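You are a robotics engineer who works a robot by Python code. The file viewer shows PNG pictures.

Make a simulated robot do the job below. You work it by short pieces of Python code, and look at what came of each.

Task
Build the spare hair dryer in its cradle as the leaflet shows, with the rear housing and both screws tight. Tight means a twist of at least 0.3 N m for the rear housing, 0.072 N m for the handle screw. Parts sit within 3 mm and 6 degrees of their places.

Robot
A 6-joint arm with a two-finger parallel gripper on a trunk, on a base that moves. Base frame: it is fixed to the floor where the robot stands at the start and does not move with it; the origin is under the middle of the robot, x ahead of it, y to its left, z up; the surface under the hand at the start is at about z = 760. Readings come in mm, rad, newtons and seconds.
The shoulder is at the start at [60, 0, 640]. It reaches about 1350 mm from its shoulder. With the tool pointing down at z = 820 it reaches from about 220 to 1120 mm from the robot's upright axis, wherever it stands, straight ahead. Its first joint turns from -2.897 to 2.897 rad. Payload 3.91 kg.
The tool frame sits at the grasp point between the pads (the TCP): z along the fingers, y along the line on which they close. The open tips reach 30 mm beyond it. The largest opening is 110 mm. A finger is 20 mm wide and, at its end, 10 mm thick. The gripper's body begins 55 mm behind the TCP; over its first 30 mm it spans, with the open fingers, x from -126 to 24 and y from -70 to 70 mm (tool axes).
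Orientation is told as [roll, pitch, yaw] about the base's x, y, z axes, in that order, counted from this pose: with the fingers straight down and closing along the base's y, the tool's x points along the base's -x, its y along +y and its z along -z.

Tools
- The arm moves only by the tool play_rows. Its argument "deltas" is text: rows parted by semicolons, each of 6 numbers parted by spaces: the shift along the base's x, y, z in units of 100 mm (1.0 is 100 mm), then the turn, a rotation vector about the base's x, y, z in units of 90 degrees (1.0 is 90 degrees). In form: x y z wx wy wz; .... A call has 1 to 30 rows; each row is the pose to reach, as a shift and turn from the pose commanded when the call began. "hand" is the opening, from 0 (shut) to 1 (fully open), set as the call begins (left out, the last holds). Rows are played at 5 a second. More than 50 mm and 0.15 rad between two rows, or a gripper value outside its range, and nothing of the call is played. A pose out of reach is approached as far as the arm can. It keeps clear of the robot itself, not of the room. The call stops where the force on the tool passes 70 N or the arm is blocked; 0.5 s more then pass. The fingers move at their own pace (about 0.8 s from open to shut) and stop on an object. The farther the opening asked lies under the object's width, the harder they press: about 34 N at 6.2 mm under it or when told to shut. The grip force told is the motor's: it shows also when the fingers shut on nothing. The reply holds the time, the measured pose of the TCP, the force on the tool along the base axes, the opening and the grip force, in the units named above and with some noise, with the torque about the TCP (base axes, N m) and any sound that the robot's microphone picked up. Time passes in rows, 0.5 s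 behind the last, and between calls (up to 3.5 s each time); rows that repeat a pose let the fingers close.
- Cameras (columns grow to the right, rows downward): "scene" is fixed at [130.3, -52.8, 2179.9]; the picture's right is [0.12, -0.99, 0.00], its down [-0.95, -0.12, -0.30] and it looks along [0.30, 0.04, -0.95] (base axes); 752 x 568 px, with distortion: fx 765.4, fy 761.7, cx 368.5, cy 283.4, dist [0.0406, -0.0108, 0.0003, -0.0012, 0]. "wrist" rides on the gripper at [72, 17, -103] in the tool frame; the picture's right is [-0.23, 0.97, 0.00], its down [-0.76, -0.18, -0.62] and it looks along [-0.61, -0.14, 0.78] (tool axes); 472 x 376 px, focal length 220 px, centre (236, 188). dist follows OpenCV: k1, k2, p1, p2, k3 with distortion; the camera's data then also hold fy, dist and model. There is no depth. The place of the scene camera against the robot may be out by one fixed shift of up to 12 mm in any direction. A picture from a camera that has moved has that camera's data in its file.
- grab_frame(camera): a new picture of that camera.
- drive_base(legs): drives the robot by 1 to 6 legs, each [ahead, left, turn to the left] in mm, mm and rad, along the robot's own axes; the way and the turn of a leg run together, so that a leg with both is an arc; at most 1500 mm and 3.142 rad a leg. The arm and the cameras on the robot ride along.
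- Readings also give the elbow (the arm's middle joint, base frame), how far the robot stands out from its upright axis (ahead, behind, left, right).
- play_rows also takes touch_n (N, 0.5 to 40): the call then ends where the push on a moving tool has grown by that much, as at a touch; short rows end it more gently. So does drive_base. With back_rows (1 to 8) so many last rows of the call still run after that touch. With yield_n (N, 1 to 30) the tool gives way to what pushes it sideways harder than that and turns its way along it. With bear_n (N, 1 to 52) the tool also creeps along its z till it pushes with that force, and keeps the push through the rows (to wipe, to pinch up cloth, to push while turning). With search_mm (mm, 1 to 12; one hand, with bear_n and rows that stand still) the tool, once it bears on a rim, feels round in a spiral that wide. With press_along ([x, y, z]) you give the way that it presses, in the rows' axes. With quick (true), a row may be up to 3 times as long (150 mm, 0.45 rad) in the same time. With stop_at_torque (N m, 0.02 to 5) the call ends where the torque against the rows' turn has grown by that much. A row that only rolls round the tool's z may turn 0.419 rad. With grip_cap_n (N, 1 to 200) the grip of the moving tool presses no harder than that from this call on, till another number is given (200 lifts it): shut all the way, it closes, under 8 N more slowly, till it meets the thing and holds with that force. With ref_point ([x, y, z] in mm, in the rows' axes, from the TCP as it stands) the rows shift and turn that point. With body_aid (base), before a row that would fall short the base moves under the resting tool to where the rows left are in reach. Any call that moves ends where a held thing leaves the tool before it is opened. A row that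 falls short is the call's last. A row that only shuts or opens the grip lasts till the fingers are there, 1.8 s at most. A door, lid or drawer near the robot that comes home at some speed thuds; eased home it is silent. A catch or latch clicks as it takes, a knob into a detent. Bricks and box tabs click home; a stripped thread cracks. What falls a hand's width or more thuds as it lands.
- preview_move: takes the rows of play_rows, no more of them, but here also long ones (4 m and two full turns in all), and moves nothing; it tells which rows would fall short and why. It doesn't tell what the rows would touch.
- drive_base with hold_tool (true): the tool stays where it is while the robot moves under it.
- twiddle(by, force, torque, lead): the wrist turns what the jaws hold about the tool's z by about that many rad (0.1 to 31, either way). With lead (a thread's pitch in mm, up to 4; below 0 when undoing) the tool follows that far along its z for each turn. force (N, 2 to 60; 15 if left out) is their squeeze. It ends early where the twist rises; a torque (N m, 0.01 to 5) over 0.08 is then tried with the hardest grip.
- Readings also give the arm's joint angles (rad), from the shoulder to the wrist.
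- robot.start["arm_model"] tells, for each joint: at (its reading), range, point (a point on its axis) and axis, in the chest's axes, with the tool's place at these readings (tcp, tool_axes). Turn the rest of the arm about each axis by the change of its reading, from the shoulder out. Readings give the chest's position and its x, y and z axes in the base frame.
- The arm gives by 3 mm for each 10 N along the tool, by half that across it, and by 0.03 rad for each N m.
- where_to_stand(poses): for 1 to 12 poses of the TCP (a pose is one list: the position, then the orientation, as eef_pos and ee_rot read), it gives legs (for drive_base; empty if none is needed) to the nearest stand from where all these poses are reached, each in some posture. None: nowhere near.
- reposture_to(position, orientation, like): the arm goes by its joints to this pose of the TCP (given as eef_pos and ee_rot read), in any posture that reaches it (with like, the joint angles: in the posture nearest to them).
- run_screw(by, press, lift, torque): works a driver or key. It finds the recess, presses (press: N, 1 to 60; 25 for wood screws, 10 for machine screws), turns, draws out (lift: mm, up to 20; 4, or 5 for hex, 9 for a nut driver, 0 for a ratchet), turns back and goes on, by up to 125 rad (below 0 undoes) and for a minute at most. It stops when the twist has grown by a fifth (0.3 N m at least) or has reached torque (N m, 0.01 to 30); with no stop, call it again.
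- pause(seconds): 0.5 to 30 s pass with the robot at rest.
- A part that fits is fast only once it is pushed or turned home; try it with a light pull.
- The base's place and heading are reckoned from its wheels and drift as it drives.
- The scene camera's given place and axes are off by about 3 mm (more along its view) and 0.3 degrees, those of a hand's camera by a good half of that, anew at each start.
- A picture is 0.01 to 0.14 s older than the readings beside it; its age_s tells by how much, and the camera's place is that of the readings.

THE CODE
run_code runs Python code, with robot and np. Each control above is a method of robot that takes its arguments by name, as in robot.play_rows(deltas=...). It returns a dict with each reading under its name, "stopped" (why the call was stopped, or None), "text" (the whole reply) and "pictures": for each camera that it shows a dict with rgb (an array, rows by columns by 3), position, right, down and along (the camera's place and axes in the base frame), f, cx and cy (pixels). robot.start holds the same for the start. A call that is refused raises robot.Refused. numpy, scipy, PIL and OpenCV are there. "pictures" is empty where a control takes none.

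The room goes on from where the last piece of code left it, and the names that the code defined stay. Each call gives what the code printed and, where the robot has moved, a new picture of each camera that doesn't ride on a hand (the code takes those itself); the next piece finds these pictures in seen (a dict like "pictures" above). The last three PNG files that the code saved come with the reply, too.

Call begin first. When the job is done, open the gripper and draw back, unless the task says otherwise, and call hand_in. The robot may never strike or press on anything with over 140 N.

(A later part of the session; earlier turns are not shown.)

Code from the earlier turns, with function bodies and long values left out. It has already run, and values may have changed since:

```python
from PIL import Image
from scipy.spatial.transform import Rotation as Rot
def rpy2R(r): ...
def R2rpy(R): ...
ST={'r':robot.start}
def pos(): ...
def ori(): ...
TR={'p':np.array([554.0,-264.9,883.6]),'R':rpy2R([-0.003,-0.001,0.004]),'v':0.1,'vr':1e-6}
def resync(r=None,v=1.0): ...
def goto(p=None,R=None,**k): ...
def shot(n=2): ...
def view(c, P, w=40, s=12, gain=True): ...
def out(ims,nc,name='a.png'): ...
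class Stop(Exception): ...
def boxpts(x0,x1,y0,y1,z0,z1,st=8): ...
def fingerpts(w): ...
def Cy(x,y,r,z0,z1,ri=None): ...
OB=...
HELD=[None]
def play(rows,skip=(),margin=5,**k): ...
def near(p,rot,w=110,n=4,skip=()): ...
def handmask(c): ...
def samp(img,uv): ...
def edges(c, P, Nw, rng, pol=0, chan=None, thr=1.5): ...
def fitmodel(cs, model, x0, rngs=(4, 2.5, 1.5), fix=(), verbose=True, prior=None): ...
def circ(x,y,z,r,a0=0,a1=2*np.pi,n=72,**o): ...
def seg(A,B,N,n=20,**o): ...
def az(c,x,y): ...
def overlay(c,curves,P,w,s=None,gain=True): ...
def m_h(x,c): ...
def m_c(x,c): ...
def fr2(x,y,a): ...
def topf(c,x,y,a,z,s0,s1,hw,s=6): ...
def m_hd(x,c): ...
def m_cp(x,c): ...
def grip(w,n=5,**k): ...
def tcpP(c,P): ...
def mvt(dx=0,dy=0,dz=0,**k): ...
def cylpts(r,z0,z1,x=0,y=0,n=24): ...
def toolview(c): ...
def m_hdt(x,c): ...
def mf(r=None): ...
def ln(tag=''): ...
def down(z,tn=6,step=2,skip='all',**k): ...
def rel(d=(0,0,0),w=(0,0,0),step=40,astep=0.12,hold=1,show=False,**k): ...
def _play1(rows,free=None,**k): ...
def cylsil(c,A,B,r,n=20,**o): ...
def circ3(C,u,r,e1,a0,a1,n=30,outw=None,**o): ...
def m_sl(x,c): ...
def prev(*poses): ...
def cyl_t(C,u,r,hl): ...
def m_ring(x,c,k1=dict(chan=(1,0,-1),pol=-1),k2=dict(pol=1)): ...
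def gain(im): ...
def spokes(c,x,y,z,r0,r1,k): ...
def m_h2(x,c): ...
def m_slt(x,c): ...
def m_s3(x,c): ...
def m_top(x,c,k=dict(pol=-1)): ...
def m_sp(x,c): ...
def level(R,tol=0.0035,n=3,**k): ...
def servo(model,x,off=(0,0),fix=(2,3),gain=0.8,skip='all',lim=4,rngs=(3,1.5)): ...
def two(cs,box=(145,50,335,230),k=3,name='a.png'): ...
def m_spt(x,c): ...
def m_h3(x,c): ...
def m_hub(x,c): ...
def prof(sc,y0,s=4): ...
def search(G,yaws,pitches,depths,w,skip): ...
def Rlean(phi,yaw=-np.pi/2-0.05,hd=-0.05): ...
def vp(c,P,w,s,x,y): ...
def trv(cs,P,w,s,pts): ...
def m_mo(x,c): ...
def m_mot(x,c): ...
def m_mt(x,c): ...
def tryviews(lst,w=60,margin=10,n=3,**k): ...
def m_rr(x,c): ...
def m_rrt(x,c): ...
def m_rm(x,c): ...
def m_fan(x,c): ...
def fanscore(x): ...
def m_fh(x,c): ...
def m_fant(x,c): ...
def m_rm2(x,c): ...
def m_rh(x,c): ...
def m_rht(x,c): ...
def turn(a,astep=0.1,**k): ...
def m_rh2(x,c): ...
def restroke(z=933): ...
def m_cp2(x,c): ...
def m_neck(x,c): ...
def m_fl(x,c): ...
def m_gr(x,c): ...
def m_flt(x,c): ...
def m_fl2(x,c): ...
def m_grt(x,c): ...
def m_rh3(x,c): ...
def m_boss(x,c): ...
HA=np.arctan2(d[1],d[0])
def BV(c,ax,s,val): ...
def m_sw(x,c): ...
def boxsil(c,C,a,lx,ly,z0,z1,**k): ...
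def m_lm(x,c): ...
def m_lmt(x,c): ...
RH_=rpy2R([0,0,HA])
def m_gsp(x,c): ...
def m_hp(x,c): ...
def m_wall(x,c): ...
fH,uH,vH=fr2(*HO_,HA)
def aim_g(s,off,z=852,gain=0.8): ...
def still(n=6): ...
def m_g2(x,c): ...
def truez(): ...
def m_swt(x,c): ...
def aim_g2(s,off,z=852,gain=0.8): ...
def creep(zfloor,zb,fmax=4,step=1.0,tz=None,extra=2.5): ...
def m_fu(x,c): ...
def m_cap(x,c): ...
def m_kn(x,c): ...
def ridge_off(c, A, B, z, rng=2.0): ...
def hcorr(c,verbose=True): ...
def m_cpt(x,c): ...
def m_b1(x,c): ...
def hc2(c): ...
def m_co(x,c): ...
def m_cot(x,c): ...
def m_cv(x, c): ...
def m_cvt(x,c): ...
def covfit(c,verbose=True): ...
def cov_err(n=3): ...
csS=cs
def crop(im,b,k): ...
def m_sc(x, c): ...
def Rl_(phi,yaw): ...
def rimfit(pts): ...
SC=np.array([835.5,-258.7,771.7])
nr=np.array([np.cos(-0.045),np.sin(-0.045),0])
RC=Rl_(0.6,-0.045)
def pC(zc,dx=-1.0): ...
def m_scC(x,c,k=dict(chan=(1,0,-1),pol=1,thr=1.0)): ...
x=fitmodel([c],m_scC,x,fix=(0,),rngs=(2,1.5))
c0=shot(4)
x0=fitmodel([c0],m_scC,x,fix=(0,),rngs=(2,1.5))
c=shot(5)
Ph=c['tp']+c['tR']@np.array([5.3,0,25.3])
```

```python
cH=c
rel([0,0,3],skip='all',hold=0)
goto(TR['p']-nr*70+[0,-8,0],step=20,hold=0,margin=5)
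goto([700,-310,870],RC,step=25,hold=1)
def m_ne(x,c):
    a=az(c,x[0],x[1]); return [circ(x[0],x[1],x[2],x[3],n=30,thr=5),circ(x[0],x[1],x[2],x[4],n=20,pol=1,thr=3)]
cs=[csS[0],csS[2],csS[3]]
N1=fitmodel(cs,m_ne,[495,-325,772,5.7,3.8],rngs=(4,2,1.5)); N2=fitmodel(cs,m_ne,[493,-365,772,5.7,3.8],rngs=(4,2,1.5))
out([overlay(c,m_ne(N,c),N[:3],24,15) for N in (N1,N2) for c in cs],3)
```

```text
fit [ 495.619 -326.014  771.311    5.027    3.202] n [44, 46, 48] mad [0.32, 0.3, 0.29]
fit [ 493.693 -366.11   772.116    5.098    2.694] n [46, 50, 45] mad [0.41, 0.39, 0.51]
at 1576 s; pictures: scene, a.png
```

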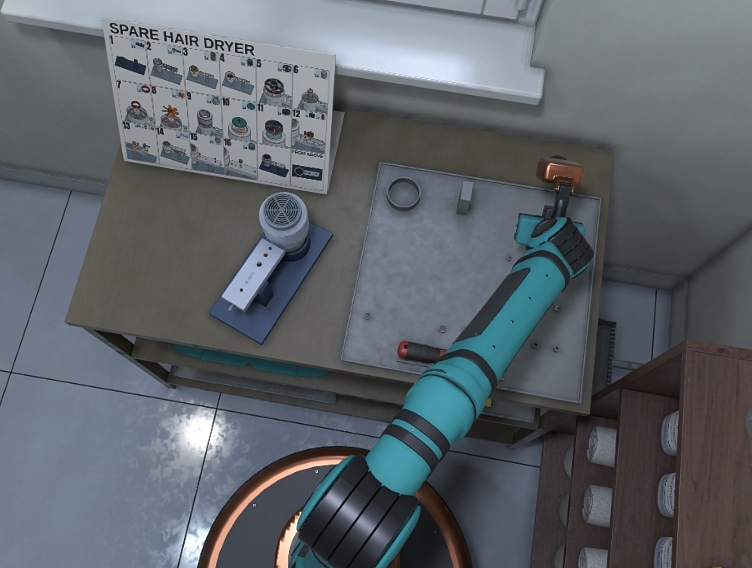

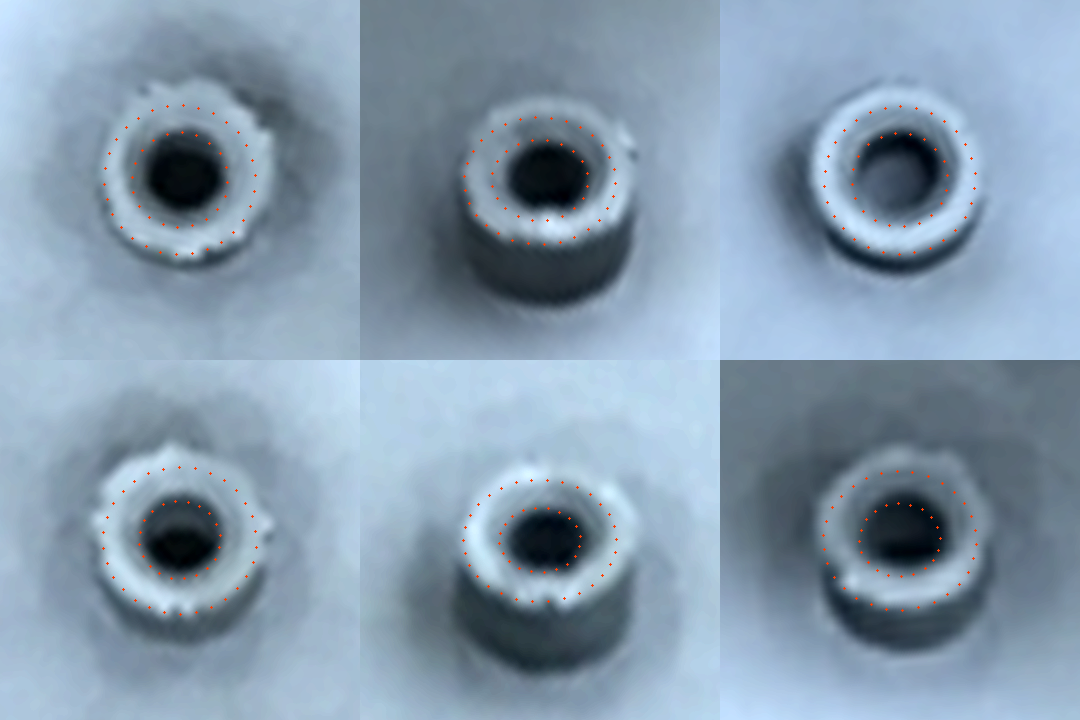

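```python
n1=trv(cs,N1[:3],24,15,[(188,170),(550,170),(898,172)]); n2=trv(cs,N2[:3],24,15,[(182,530),(548,532),(903,527)]); print(n1,n2)
NE=n2[0]; NE1=n1[0]
OB['nest1']=Cy(NE1[0],NE1[1],5.8,760,773.5); OB['nest2']=Cy(NE[0],NE[1],5.8,760,773.5)
upT=RC.T@np.array([0,0,1.]); HT_=np.array([5.3,-0.2,25.3]); TIP=HT_-11.4*upT; print(TIP)
def ptip(P,R=RC,T=None): return np.array(P)-R@(TIP if T is None else T)
print(near(ptip(NE+[0,0,5]),RC,9,5)); prev((ptip(NE+[0,0,40]),RC),(ptip(NE+[0,0,-5]),RC))
goto(ptip(NE+[0,0,40]),RC,step=30,hold=1)
goto(ptip(NE+[0,0,4]),RC,step=8,hold=2,touch_n=5); level(RC); ln()
c=shot(5)
def tipcirc(c,T=None,r=2.3):
    T=TIP if T is None else T; P=c['tp']+c['tR']@T; return [circ(*P,r,n=14),circ(*(P+[0,0,11.4]),3.6,n=14)]
out([overlay(c,tipcirc(c)+[circ(*NE,5.7,n=24),circ(*NE,3.8,n=16)],NE+[0,0,5],30),view(c,NE+[0,0,5],30,16)],2)
```

```text
(array([ 495.845, -326.004,  773.174]), [array([ 0.8, -0.5]), array([0.6, 1.2]), array([ 0.2, -0.4])]) (array([ 493.58 , -366.068,  773.5  ]), [array([ 0.4, -0.4]), array([0.2, 0.8]), array([ 0.1, -0.4])])
[11.737 -0.2   34.709]
[('nest2', 9.9, [10, 4, 30]), ('tray', 17.4, [10, 4, 30]), ('nest1', 22.0, [10, 14, 30]), ('table', 23.4, [10, 4, 30]), ('screwA', 61.2, [-10, 4, 30])]
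every row is in reach
 cmd [ 483.6 -365.5  812.9] pos [ 483.  -366.1  813.6] rot [-0.003 -0.602 -0.046] F [0.  0.1 0.4] T [-0.01  0.    0.  ] w 8.1
at 1580 s; pictures: scene, a.png
```

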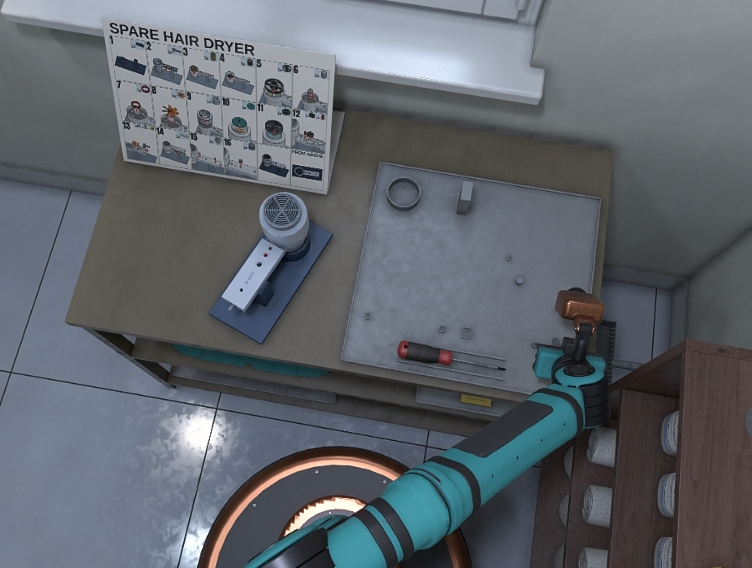

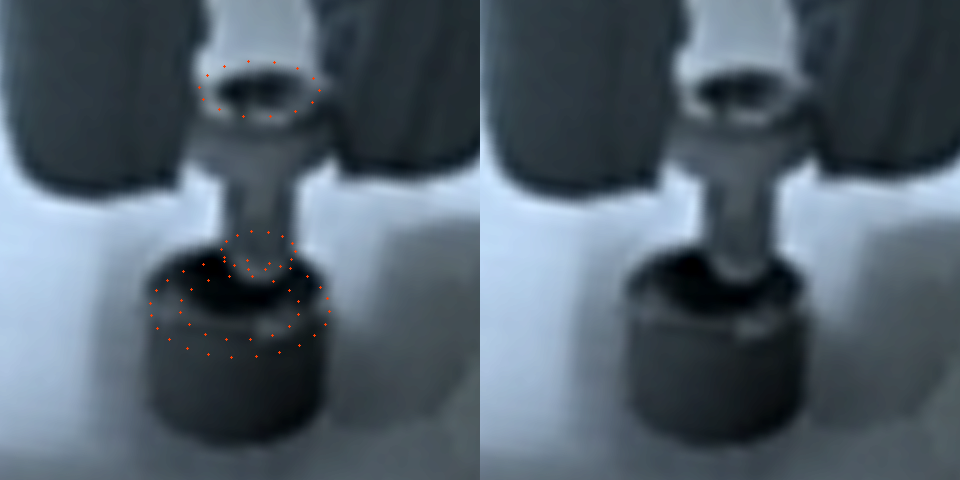

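```python
rel([0.7,1.3,0],hold=2,skip='all')
ims=[]
def stepv(dz,P,T=None):
    rel([0,0,dz],hold=1,skip='all',free=False); f=TR['R']@still(4); c=shot(3); T=TIP if T is None else T
    print('tip cmd',(TR['p']+TR['R']@T).round(1),'read',(pos()+ori()@T).round(1),'F',f.round(1)); return c,f
for dz in (-1.5,-1,-1,-1):
    c,f=stepv(dz,NE); ims.append(view(c,NE+[0,0,4],25,14))
    if f[2]>1.5: break
out(ims,4)
```

```text
tip cmd [ 494.  -365.   776.2] read [ 496.5 -364.7  776. ] F [-0.  -0.2 -0. ]
tip cmd [ 494.  -365.   775.2] read [ 494.  -366.2  776.8] F [-0.1  0.2 -0.2]
tip cmd [ 494.  -365.   774.2] read [ 494.1 -364.   773.3] F [-0.1  0.1 -0.3]
tip cmd [ 494.  -365.   773.2] read [ 494.9 -365.6  772.6] F [ 0.5 -0.2 -0.2]
at 1587 s; pictures: scene, a.png
```

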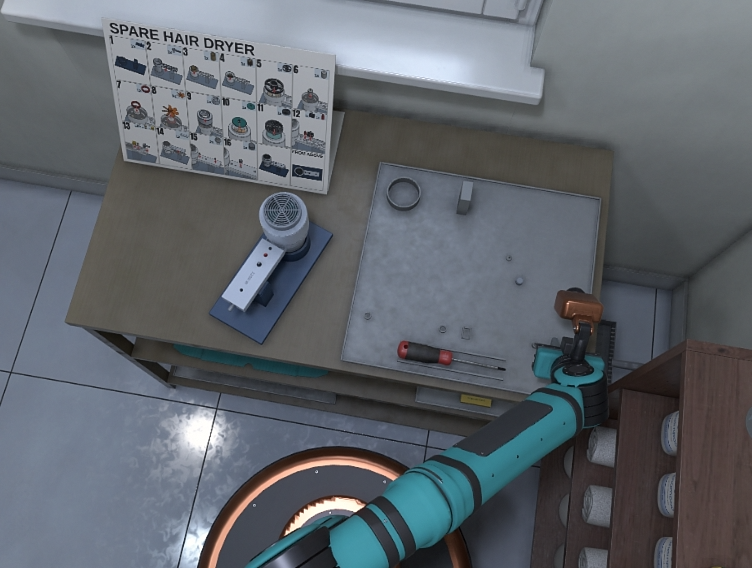

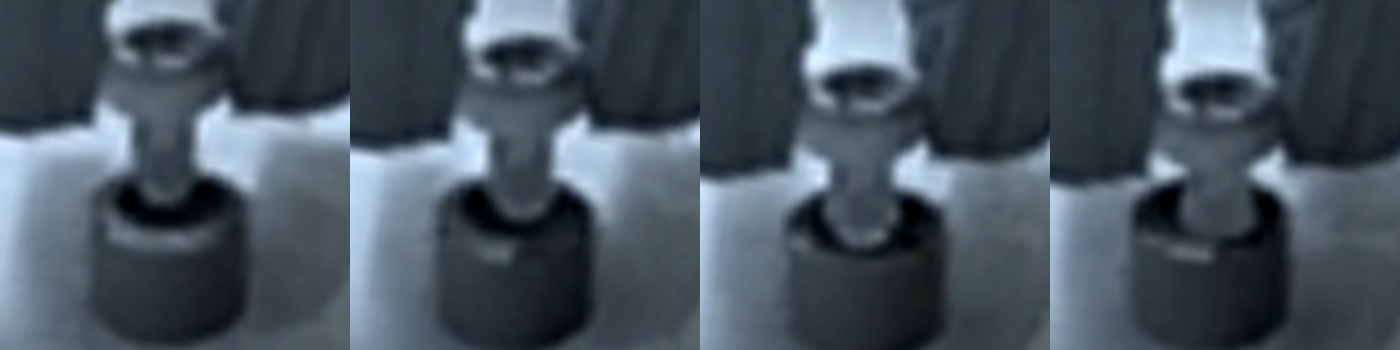

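```python
ims=[]
for dz in (-1,-1,-1,-1):
    c,f=stepv(dz,NE); ims.append(view(c,NE+[0,0,4],25,14))
    if f[2]>1.5: break
out(ims,4)
```

```text
tip cmd [ 494.  -365.   772.2] read [ 495.5 -365.4  772.2] F [-0.2  0.3 -0.5]
tip cmd [ 494.  -365.   771.2] read [ 495.1 -366.7  771.2] F [-0.2 -0.1  0.1]
tip cmd [ 494.  -365.   770.2] read [ 495.6 -366.4  770.9] F [-0.8  0.1  0.2]
tip cmd [ 494.  -365.   769.2] read [ 494.8 -365.4  770.6] F [ 1.  -0.2  2.9]
at 1592 s; pictures: scene, a.png
```

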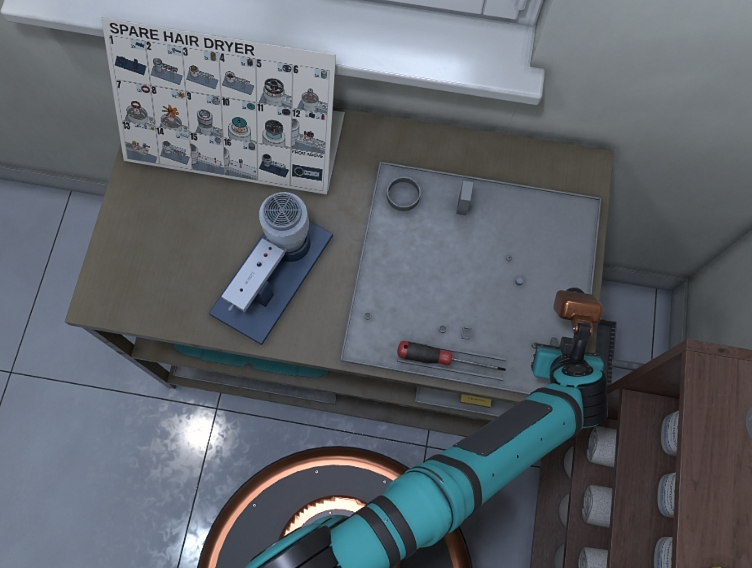

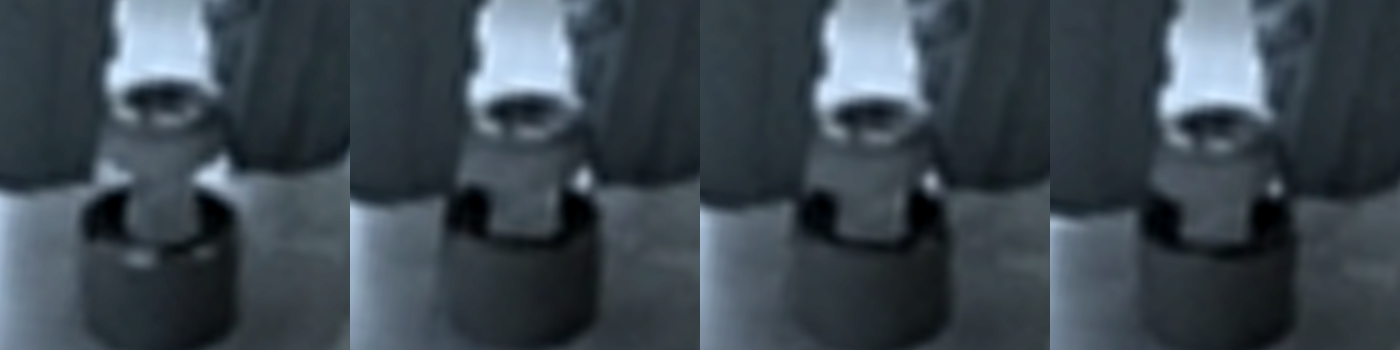

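```python
rel([0,0,0.8],hold=2,skip='all',free=False); ln()
grip(16,6); ln()
c=shot(4); ims=[view(c,NE+[0,0,4],25,16)]
rel([0,0,15],step=4,hold=2,skip='all')
c=shot(4); ims.append(view(c,NE+[0,0,4],25,16)); cN=c
out(ims,2)
```

```text
cmd [ 484.1 -364.3  805.2] pos [ 484.8 -364.7  805.8] rot [-0.001 -0.603 -0.047] F [0.4 0.  2.5] T [-0.01 -0.05  0.03] w 8.1 
 cmd [ 484.1 -364.3  805.2] pos [ 484.5 -364.6  805.4] rot [ 0.001 -0.603 -0.047] F [ 0.3 -0.1  0.4] T [-0.02 -0.05  0.02] w 16.0
at 1596 s; pictures: scene, a.png
```

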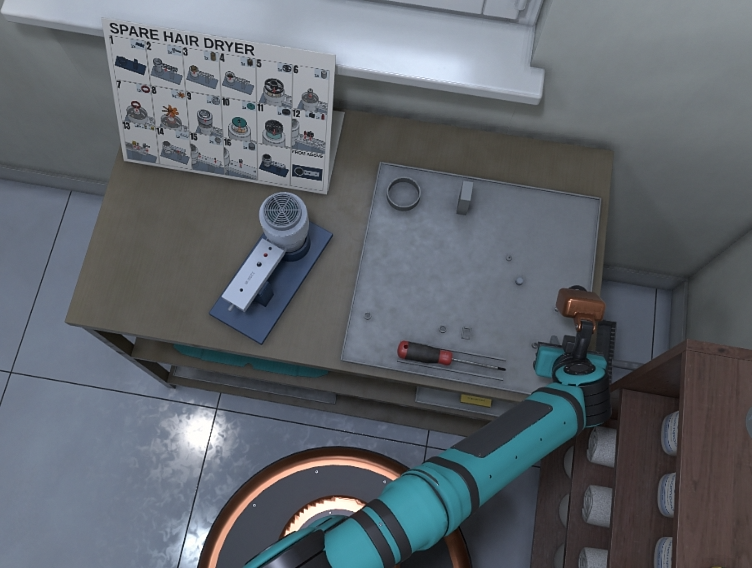

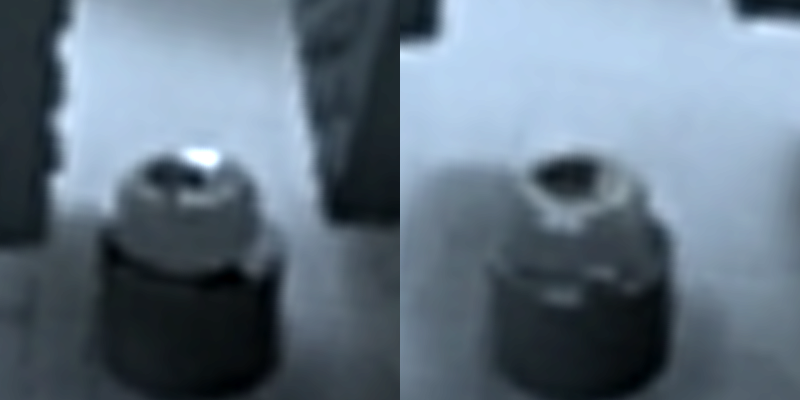

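```python
rel([0,0,25],hold=0,skip='all')
R0=rpy2R([0,0,-0.4])
goto([NE[0],NE[1],845],R0,hold=0)
grip(22,3)
goto([NE[0],NE[1],816],R0,step=10,hold=2); level(R0); ln()
c=shot(5); cN2=c
Ph=NE+[0,0,4.6]
out([overlay(c,[circ(*Ph,3.6,n=14),circ(*(Ph-[0,0,1.2]),4.6,n=20),circ(*NE,5.7,n=24),circ(NE[0],NE[1],766,5.7,n=24)],Ph,30),view(c,Ph,30,16)],2)
```

```text
cmd [ 493.5 -366.1  816.2] pos [ 495.4 -365.9  816.4] rot [-0.005 -0.002 -0.004] F [-0.2  0.1 -0.1] T [0.   0.   0.04] w 22.1
at 1603 s; pictures: scene, a.png
```

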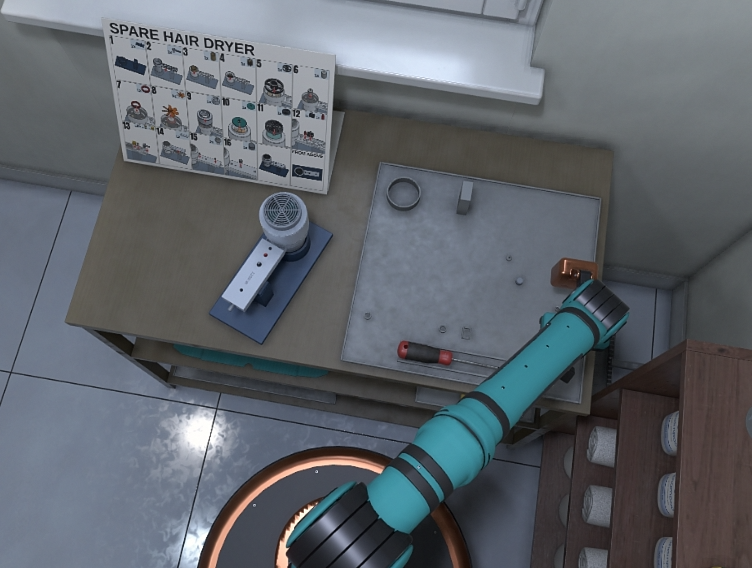

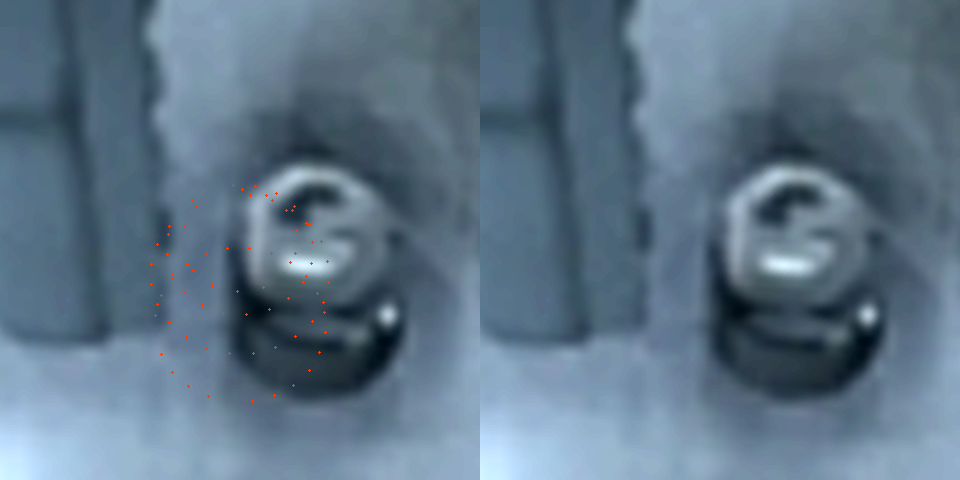

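```python
R0=np.diag([-1.,1,-1])
pk=TR['p'].copy(); resync(); TR['p']=pk; TR['v']=0.3
print(R2rpy(TR['R']))
RZ=rpy2R([0,0,0.])
goto([NE[0],NE[1],816],RZ,hold=2); level(RZ); ln()
c=shot(5); cN2=c
Ph=NE+[0,0,4.6]
def m_sn(x,c):
    # screw in nest; x = head top centre
    a=az(c,x[0],x[1]); return [circ(x[0],x[1],766,5.7,a+2.2,a+4.1,n=12,pol=1,thr=4)]+cylsil(c,[x[0],x[1],766.5],[x[0],x[1],771],5.7,4,pol=1,thr=4)+[circ(x[0],x[1],x[2]-0.8,4.4,a-1.0,a+1.1,n=8,pol=-1)]
x=fitmodel([c],m_sn,Ph,rngs=(3,1.5)); print(tcpP(c,x))
out([overlay(c,m_sn(x,c),Ph,30),view(c,Ph,30,16)],2)
```

```text
[-0.005 -0.002 -0.004]
 cmd [ 494.  -366.1  816. ] pos [ 495.8 -366.6  816.7] rot [ 0.     0.001 -0.003] F [ 0.3 -0.   0.6] T [-0.01 -0.02  0.01] w 22.1 
fit [ 493.261 -364.802  780.608] n [28] mad [0.17]
[ 1.659  1.543 35.865]
at 1605 s; pictures: scene, a.png
```

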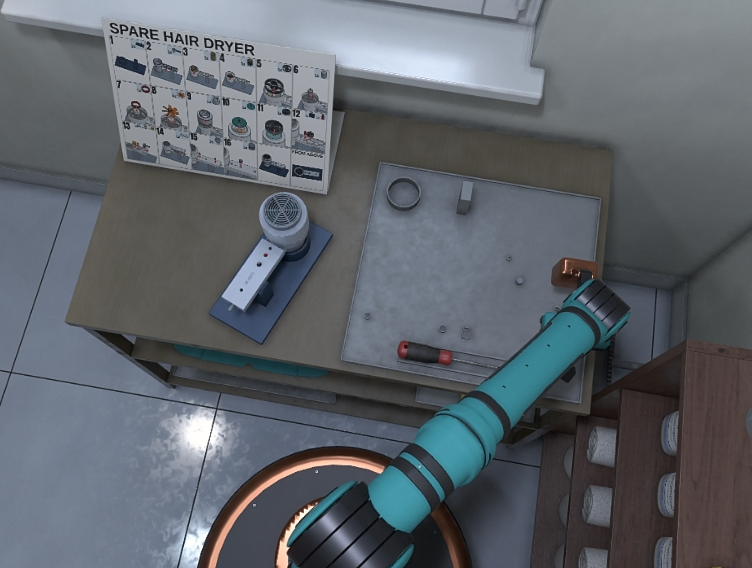

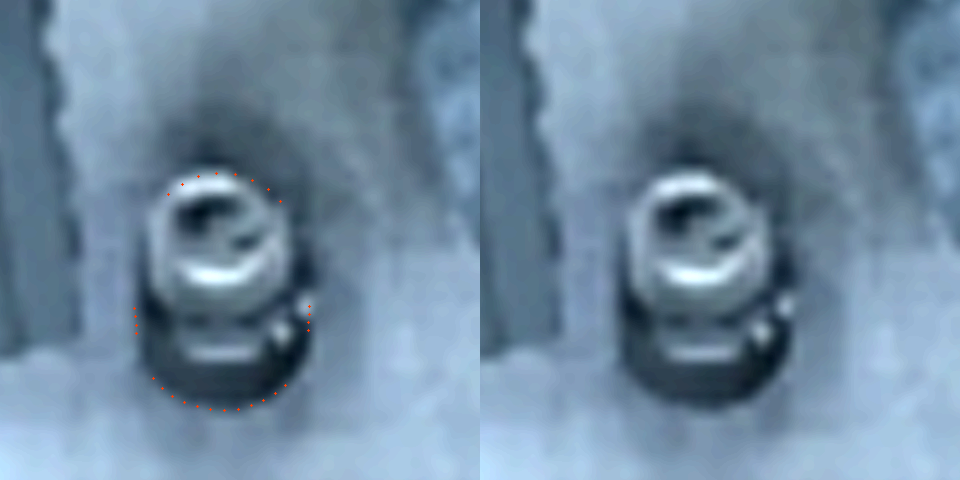

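```python
RY=rpy2R([0,0,-1.3])
goto([NE[0],NE[1],816],RY,hold=2); level(RY)
c=shot(5); cN3=c
cs=[cN,cN2,cN3]
out([view(c,Ph,24,20) for c in cs],3)
```

```text
at 1607 s; pictures: scene, a.png
```

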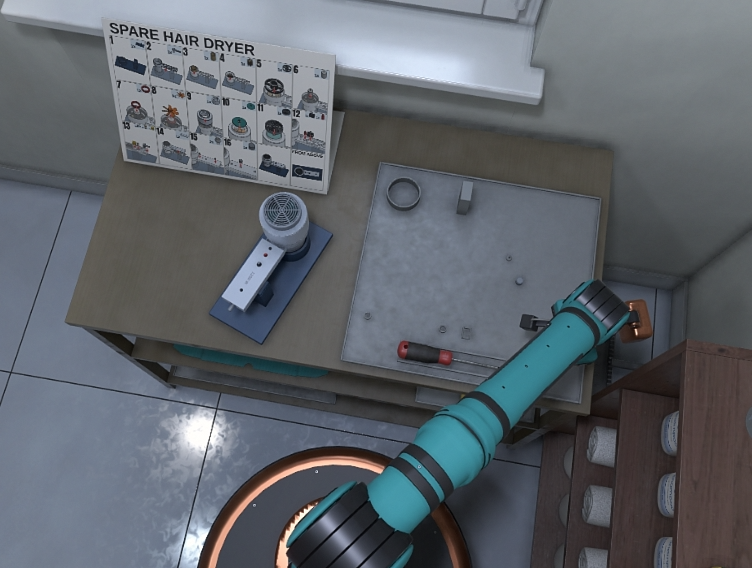

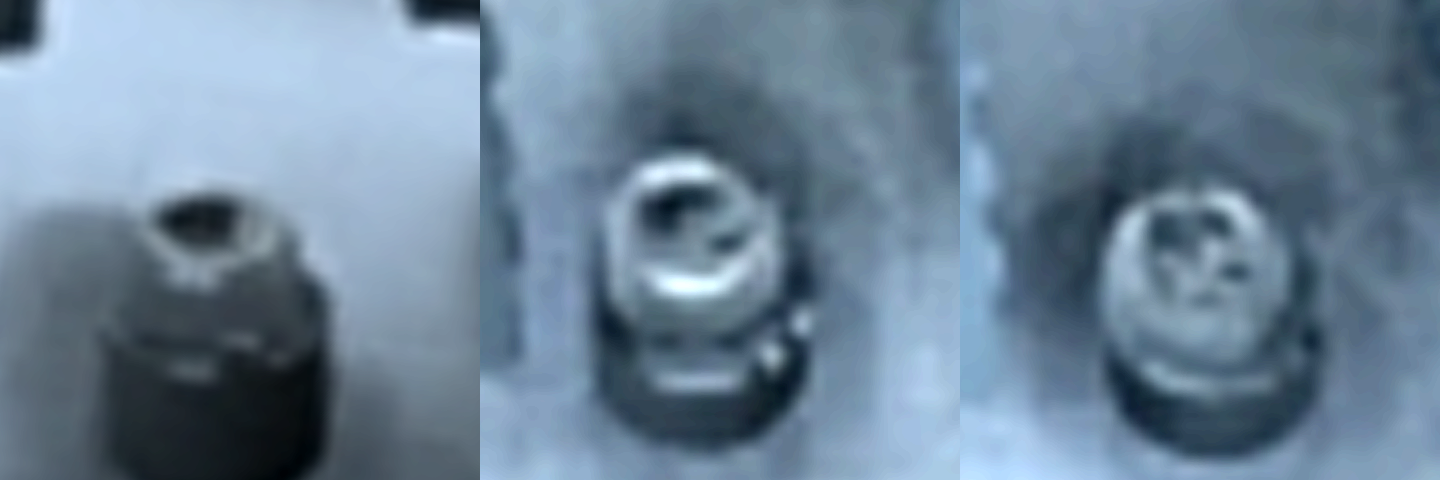

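```python
hp=trv(cs,Ph,24,20,[(210,228),(692,228),(1195,250)]); print(hp)
RY=rpy2R([0,0,-0.96])
x=fitmodel([cN3],m_sn,Ph+[0,0,1],rngs=(3,1.5)); print(tcpP(cN3,x))
goto([x[0],x[1],812],RY,hold=2,margin=2); level(RY)
def sv_sn(x,off=(0,-0.3),g=0.8):
    c=shot(4); x=fitmodel([c],m_sn,x,rngs=(2.5,1.5)); e=tcpP(c,x); print('in tool',e.round(2)); d=e[:2]-np.array(off)
    if np.linalg.norm(d)>3: raise Stop('far')
    if g and np.linalg.norm(d)>0.4: mvt(d[0]*g,d[1]*g,0,skip='all',hold=2)
    return c,x
c,x=sv_sn(x)
down(806.5,tn=4,step=1.5); ln()
c,x=sv_sn(x,g=0)
out([overlay(c,m_sn(x,c),Ph,30),view(c,Ph,30,16)],2)
```

```text
(array([ 493.871, -364.758,  779.052]), [array([-0.2,  0.4]), array([-0.1, -0.3]), array([ 0.1, -0.3])])
fit [ 492.862 -365.116  777.883] n [25] mad [0.1]
[ 1.108 -0.41  38.026]
fit [ 493.066 -365.405  778.936] n [21] mad [0.15]
in tool [ 0.18  0.26 32.03]
 cmd [ 493.3 -364.8  806.5] pos [ 493.8 -363.8  806.6] rot [-0.003 -0.003 -0.967] F [ 0.3 -0.3  0.2] T [ 0.02 -0.03  0.02] w 22.1 
fit [ 494.77  -364.908  778.687] n [15] mad [0.24]
in tool [-0.84  0.74 28.26]
at 1613 s; pictures: scene, a.png
```

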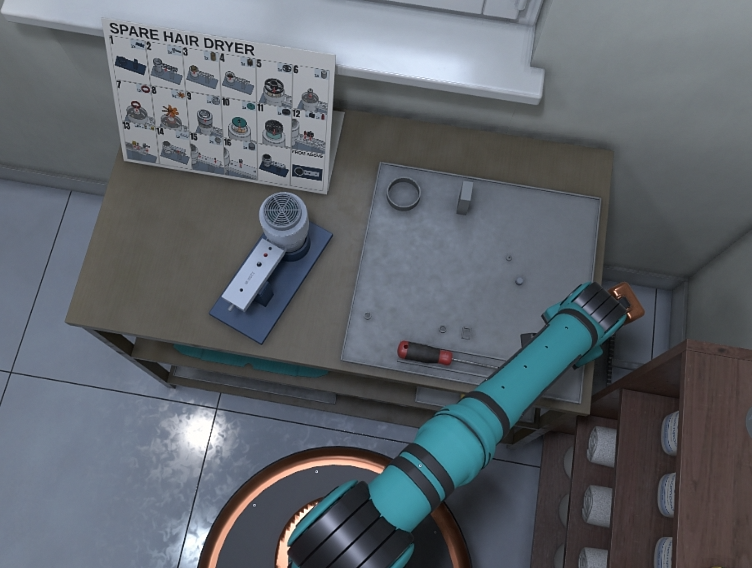

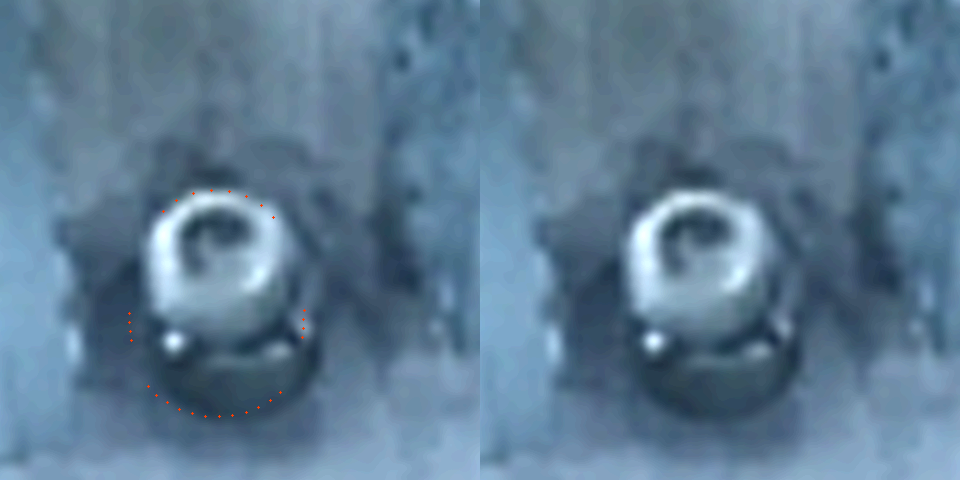

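```python
rel(TR['R']@np.array([-0.4,0,0])+[0,0,-1.6],hold=3,skip='all'); ln()
c0=shot(4)
grip(0,12,grip_cap_n=7); ln()
grip(0,5,grip_cap_n=14); ln()
c1=shot(4)
rel([0,0,14],step=2,hold=2,skip='all'); ln()
c2=shot(5)
out([view(c,c['tp']+c['tR']@np.array([0,0,31.]),24,20) for c in (c0,c1,c2)],3)
```

```text
cmd [ 493.5 -365.   804.9] pos [ 493.  -364.6  805. ] rot [-0.003 -0.003 -0.967] F [ 0.2 -0.4  0.2] T [-0.03  0.   -0.01] w 22.1 
 cmd [ 493.5 -365.   804.9] pos [ 493.1 -364.3  805.3] rot [-0.002  0.    -0.964] F [-0.4 -0.2  1.1] T [-0.01  0.01  0.01] w 8.1 
 cmd [ 493.5 -365.   804.9] pos [ 493.1 -364.3  805.3] rot [-0.002  0.    -0.964] F [-0.1 -0.4  1.8] T [-0.01  0.01  0.02] w 8.1 
 cmd [ 493.5 -365.1  818.9] pos [ 493.5 -365.7  818.6] rot [-0.002 -0.002 -0.964] F [0.  0.  0.1] T [ 0.01 -0.03 -0.01] w 8.1
at 1621 s; pictures: scene, a.png
```

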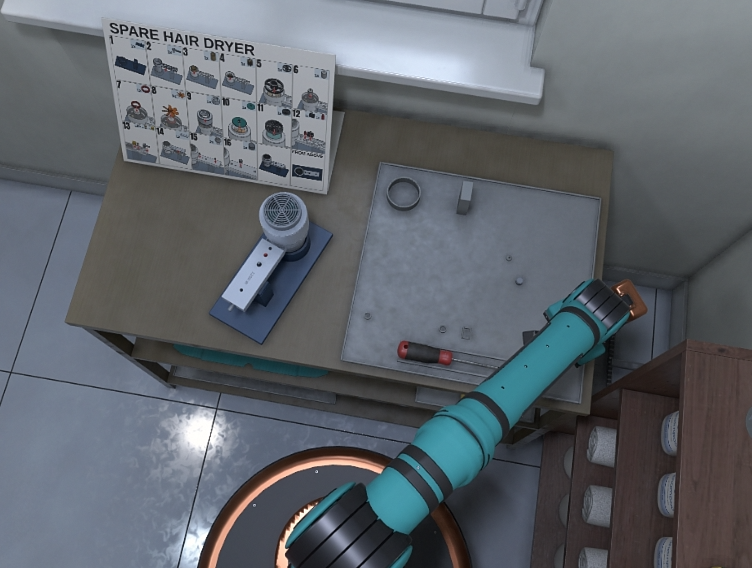

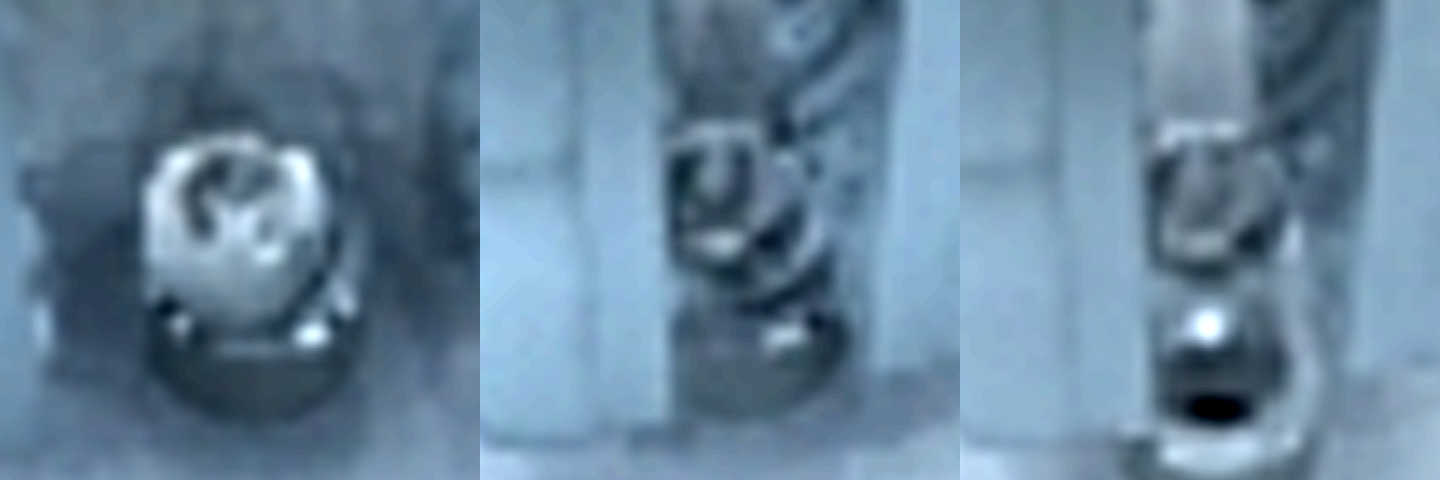

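```python
TIP=np.array([-0.4,-0.3,37.6]); HELD[0]=boxpts(-3,3,-3,3,26,38)
goto([500,-360,900],RY,hold=0)
goto([520,-100,1000],[0,0,0.3],hold=0)
goto([500,150,1000],[0,0,1.8],hold=0)
goto(fH(146,0,990),RH_,hold=0)
goto(fH(146,0,925),RH_,step=20,hold=0)
goto(fH(146,0,913),RH_,step=6,hold=2,margin=3); level(RH_); ln()
def m_cv2(x,c):
    R=Rot.from_euler('z',x[3]).as_matrix(); C=np.array(x[:3]); o=[]
    for s,r in ((15,3.1),(36,4.2)): o.append(circ3(C+R[:,0]*(s-93),R[:,2],r,R[:,0],0,6,n=14,pol=1,thr=8))
    f=lambda s,t: C+R[:,0]*(s-93)+R[:,1]*t
    o+=[seg(f(10,23.6),f(121,23.6),R[:,1],30,pol=-1,thr=5),seg(f(10,-23.6),f(121,-23.6),-R[:,1],30,pol=-1,thr=5),seg(f(121.43,-22),f(121.43,22),R[:,0],22,pol=-1,thr=5)]
    return o
xh2=np.array([*fH(146,0,869.7),HA])
c=shot(4); x=fitmodel([c],m_cv2,xh2,rngs=(3,2,1.5)); print(tcpP(c,x[:3]))
out([overlay(c,m_cv2(x,c),x[:3]-20*uH,120),overlay(c,[circ(*x[:3],2.7,n=16),circ(*(c['tp']+c['tR']@TIP),2.3,n=10)],x[:3],24)],2)
```

```text
cmd [503.9 219.1 912.9] pos [504.9 219.  912.4] rot [ 0.    -0.001  2.722] F [ 0.8  0.1 -0.4] T [ 0.    0.03 -0.01] w 8.1 
fit [503.493 220.036 869.801   2.722] n [80] mad [0.11]
[-1.551 -0.698 42.954]
at 1633 s; pictures: scene, a.png
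```

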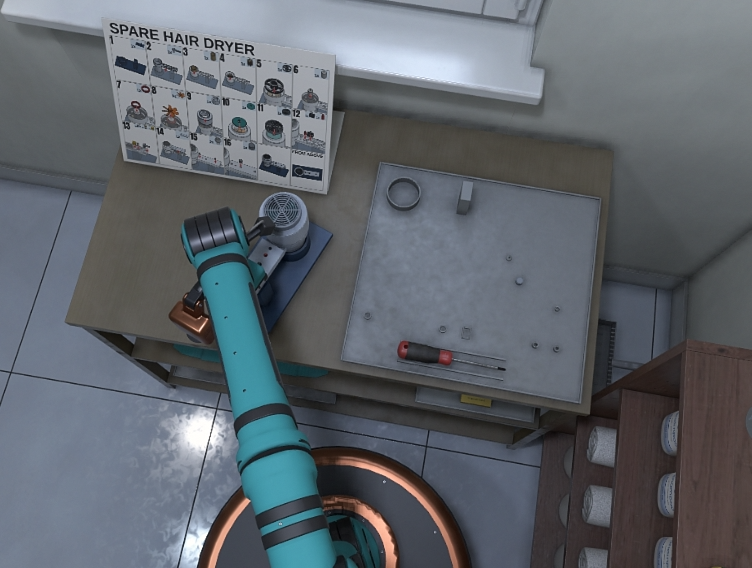

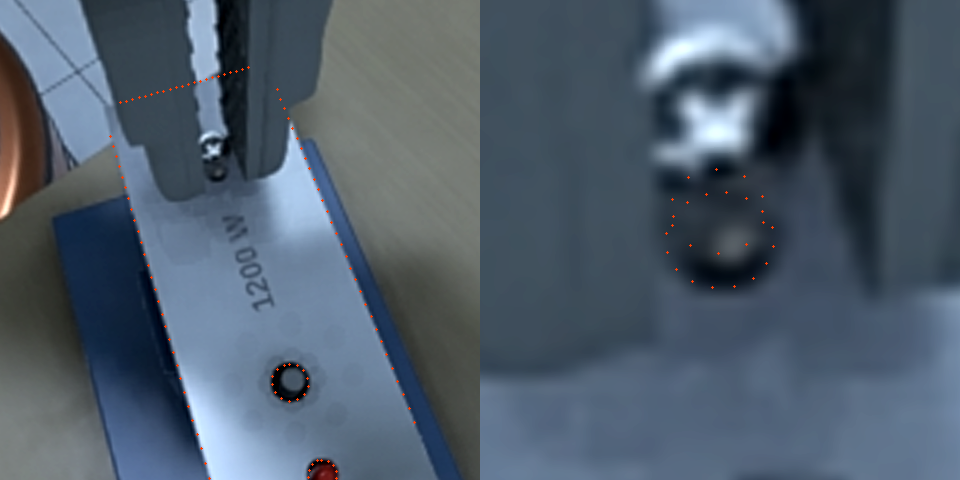

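```python
def aimh(model,x,g=0.85,tol=0.3,fix=()):
    c=shot(3); x=fitmodel([c],model,x,rngs=(2.5,1.5),verbose=False,fix=fix); e=tcpP(c,x[:3]); d=e[:2]-TIP[:2]; print('hole-tip',d.round(2),'tip above cover %.2f'%(e[2]-TIP[2]))
    if np.linalg.norm(d)>3: raise Stop('far')
    if g and np.linalg.norm(d)>tol: mvt(d[0]*g,d[1]*g,0,skip='all',hold=2)
    return c,x,d
mvt(-1.0,-0.35,3.2,skip='all',hold=2,step=1.5)
for i in range(4):
    c,x,d=aimh(m_cv2,x)
    if np.linalg.norm(d)<=0.3: break
ims=[]
for i in range(6):
    rel([0,0,-0.9],hold=1,skip='all',free=False); f=still(4); print('F tool',f.round(1),end=' '); c,x,d=aimh(m_cv2,x,g=0); ims.append(view(c,x[:3]+[0,0,3],24,12))
    if f[2]<-1.5: break
out(ims,6)
```

```text
hole-tip [0.29 0.17] tip above cover 2.99
hole-tip [0.35 0.28] tip above cover 2.99
hole-tip [-0.09 -0.43] tip above cover 3.58
hole-tip [-0.09 -0.6 ] tip above cover 3.43
F tool [ 0.2 -0.   0.1] hole-tip [-0.66 -0.15] tip above cover 1.31
F tool [-0.2 -0.1  0.1] hole-tip [-0.34  0.42] tip above cover 1.01
F tool [ 0.1 -0.1 -0.3] hole-tip [-0.03  0.76] tip above cover -0.27
F tool [-0.1 -0.  -0.2] hole-tip [-0.03  0.75] tip above cover -0.25
F tool [ 0.  -0.2 -0. ] hole-tip [-0.21  0.45] tip above cover -1.37
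F tool [ 0.6  1.3 -0.2] hole-tip [-0.19  0.13] tip above cover -2.55
at 1645 s; pictures: scene, a.png
```

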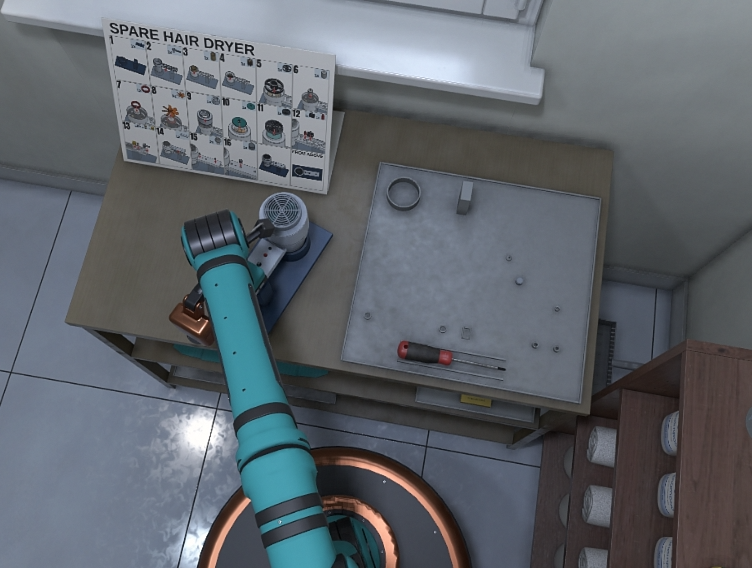

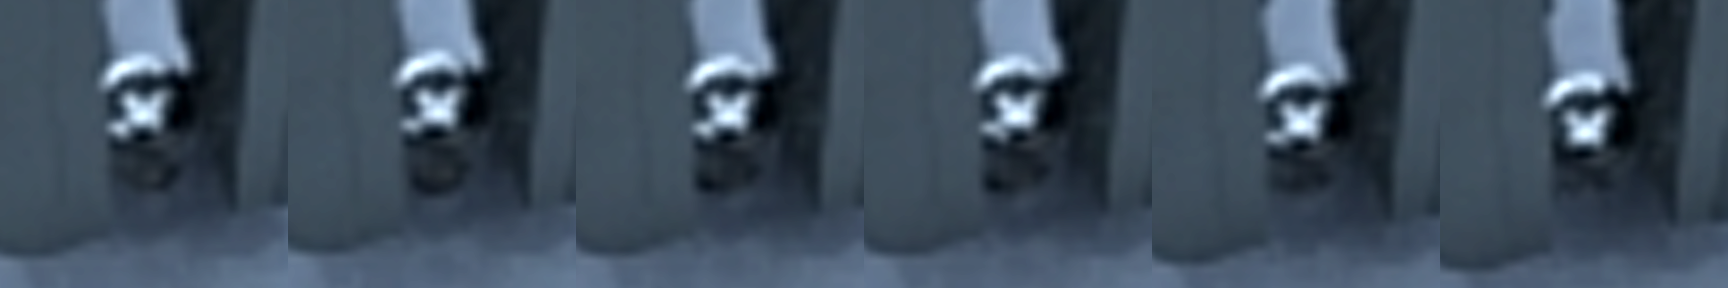

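```python
ims=[]
for i in range(6):
    r0=rel([0,0,-0.7],hold=1,skip='all',free=False); f=still(4); print('F tool',f.round(1),[l for l in (r0['text']+'\n'+ST['r']['text']).split('\n') if 'heard' in l],end=' '); c,x,d=aimh(m_cv2,x,g=0); ims.append(view(c,x[:3]+[0,0,3],24,12))
    if f[2]<-3: break
out(ims,6); print(ST['r']['text']); print(ST['r'].keys())
```

```text
F tool [-0.5 -0.2 -1.1] [] hole-tip [-0.07 -0.17] tip above cover -3.48
F tool [ 0.6  0.6 -3. ] [] hole-tip [-0.42 -0.19] tip above cover -3.44
F tool [ 0.9  0.7 -3. ] [] hole-tip [-0.42 -0.19] tip above cover -3.44
F tool [-1.1 -1.4 -5.7] [] hole-tip [-0.41 -0.09] tip above cover -3.58
time_s: 1651.0
eef_pos: [503.3, 219.9, 903.2]
ee_rot: [-0.001, 0.001, 2.723]
wrist_force: [-0.1, 2.8, 5.1]
mean force: [-0.42, 1.68, 5.67]
torque: [0.07, -0.01, 0.04]
grip_width: 8.1
gripper_force: 15.7
joint angles: [-0.459, -0.15, 0.0, 2.03, 0.002, 1.258, -2.264]
elbow: [23.0, -18.1, 1230.3]
joints allow a turn about the tool's z of: [5.236, -0.698]
robot x, y, heading: [-2.4, -2.6, 0.0]
stands out: [590.0, 305.0, 305.0, 305.0]
chest position: [60.8, 0.8, 638.9]
chest axes: [[1.0, 0.0, -0.0018], [0.0, 1.0, -0.0006], [0.0018, 0.0006, 1.0]]
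stops so far: 2, the hardest at 98 N
dict_keys(['stopped', 'text', 'time_s', 'eef_pos', 'ee_rot', 'wrist_force', 'mean force', 'torque', 'grip_width', 'gripper_force', 'joint angles', 'elbow', "joints allow a turn about the tool's z of", 'robot x, y, heading', 'stands out', 'chest position', 'chest axes', 'stops so far', 'pictures'])
at 1651 s; pictures: scene, a.png
```

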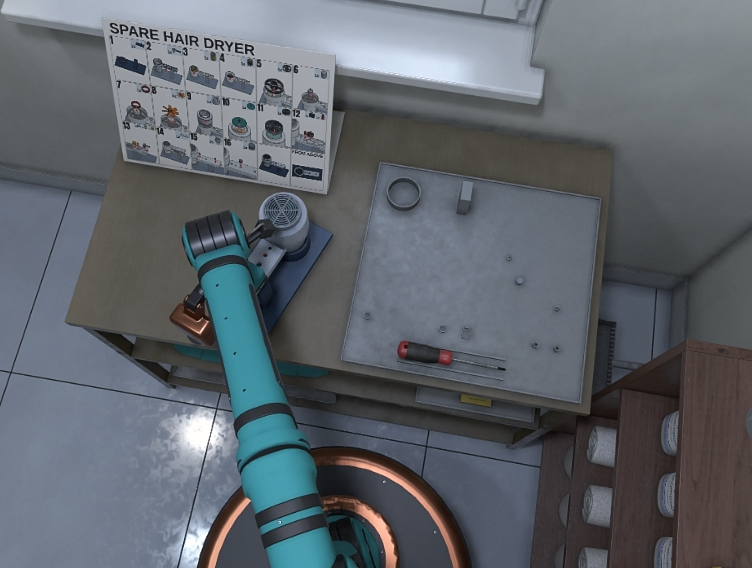

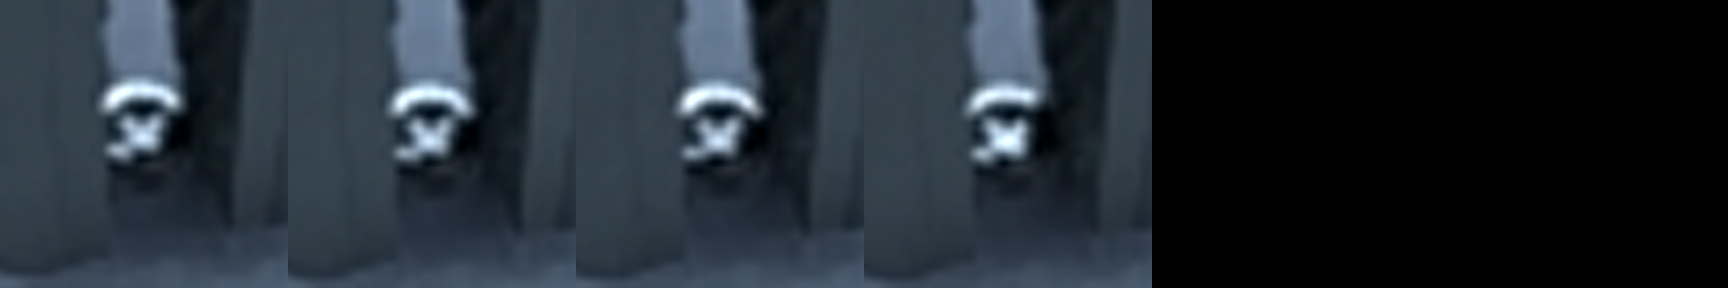

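```python
def tq(n=4):
    T=[];F=[]
    for i in range(n):
        r=play([np.zeros(6)]*2,skip='all',free=False); T.append(r['torque']); F.append(mf(r))
    return np.mean(F,0),np.mean(T,0)
def heard(r): return [l for l in r['text'].split('\n') if 'heard' in l]
print(near(TR['p'],[0,0,0.4],16,4))
for i in range(4):
    r=rel([0,0,-0.07],[0,0,-0.55],astep=0.11,hold=2,skip='all',free=False,stop_at_torque=0.12,expect=True); print(r['stopped'],heard(r),end=''); ln()
    if r['stopped']: break
c=shot(3); Image.fromarray(gain(c['rgb'][::-1,::-1])).resize((944,752),Image.BICUBIC).save('a.png')
```

```text
[('coveron', -6.3, [-3, -3, 38]), ('boss2', -2.2, [-3, -3, 38]), ('cordin', 5.5, [3, 3, 38]), ('fusein', 5.7, [-10, -13, 30])]
None [] cmd [503.8 219.9 901.7] pos [503.3 220.  903.1] rot [0.002 0.    2.178] F [ 0.3 -0.6  5.1] T [0.   0.   0.03] w 8.1 
None [] cmd [503.8 219.9 901.6] pos [503.3 220.  903. ] rot [0.005 0.002 1.634] F [ 0.7 -0.4  5.4] T [ 0.   -0.02 -0.01] w 8.1 
None [] cmd [503.8 219.9 901.5] pos [503.3 220.1 902.9] rot [0.004 0.006 1.082] F [-0.  -0.8  5.5] T [ 0.01 -0.01  0.  ] w 8.1 
None [] cmd [503.8 219.9 901.4] pos [503.2 220.1 902.8] rot [0.002 0.005 0.531] F [0.1 1.  5. ] T [0.05 0.01 0.04] w 8.1
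at 1657 s; pictures: scene, a.png
```

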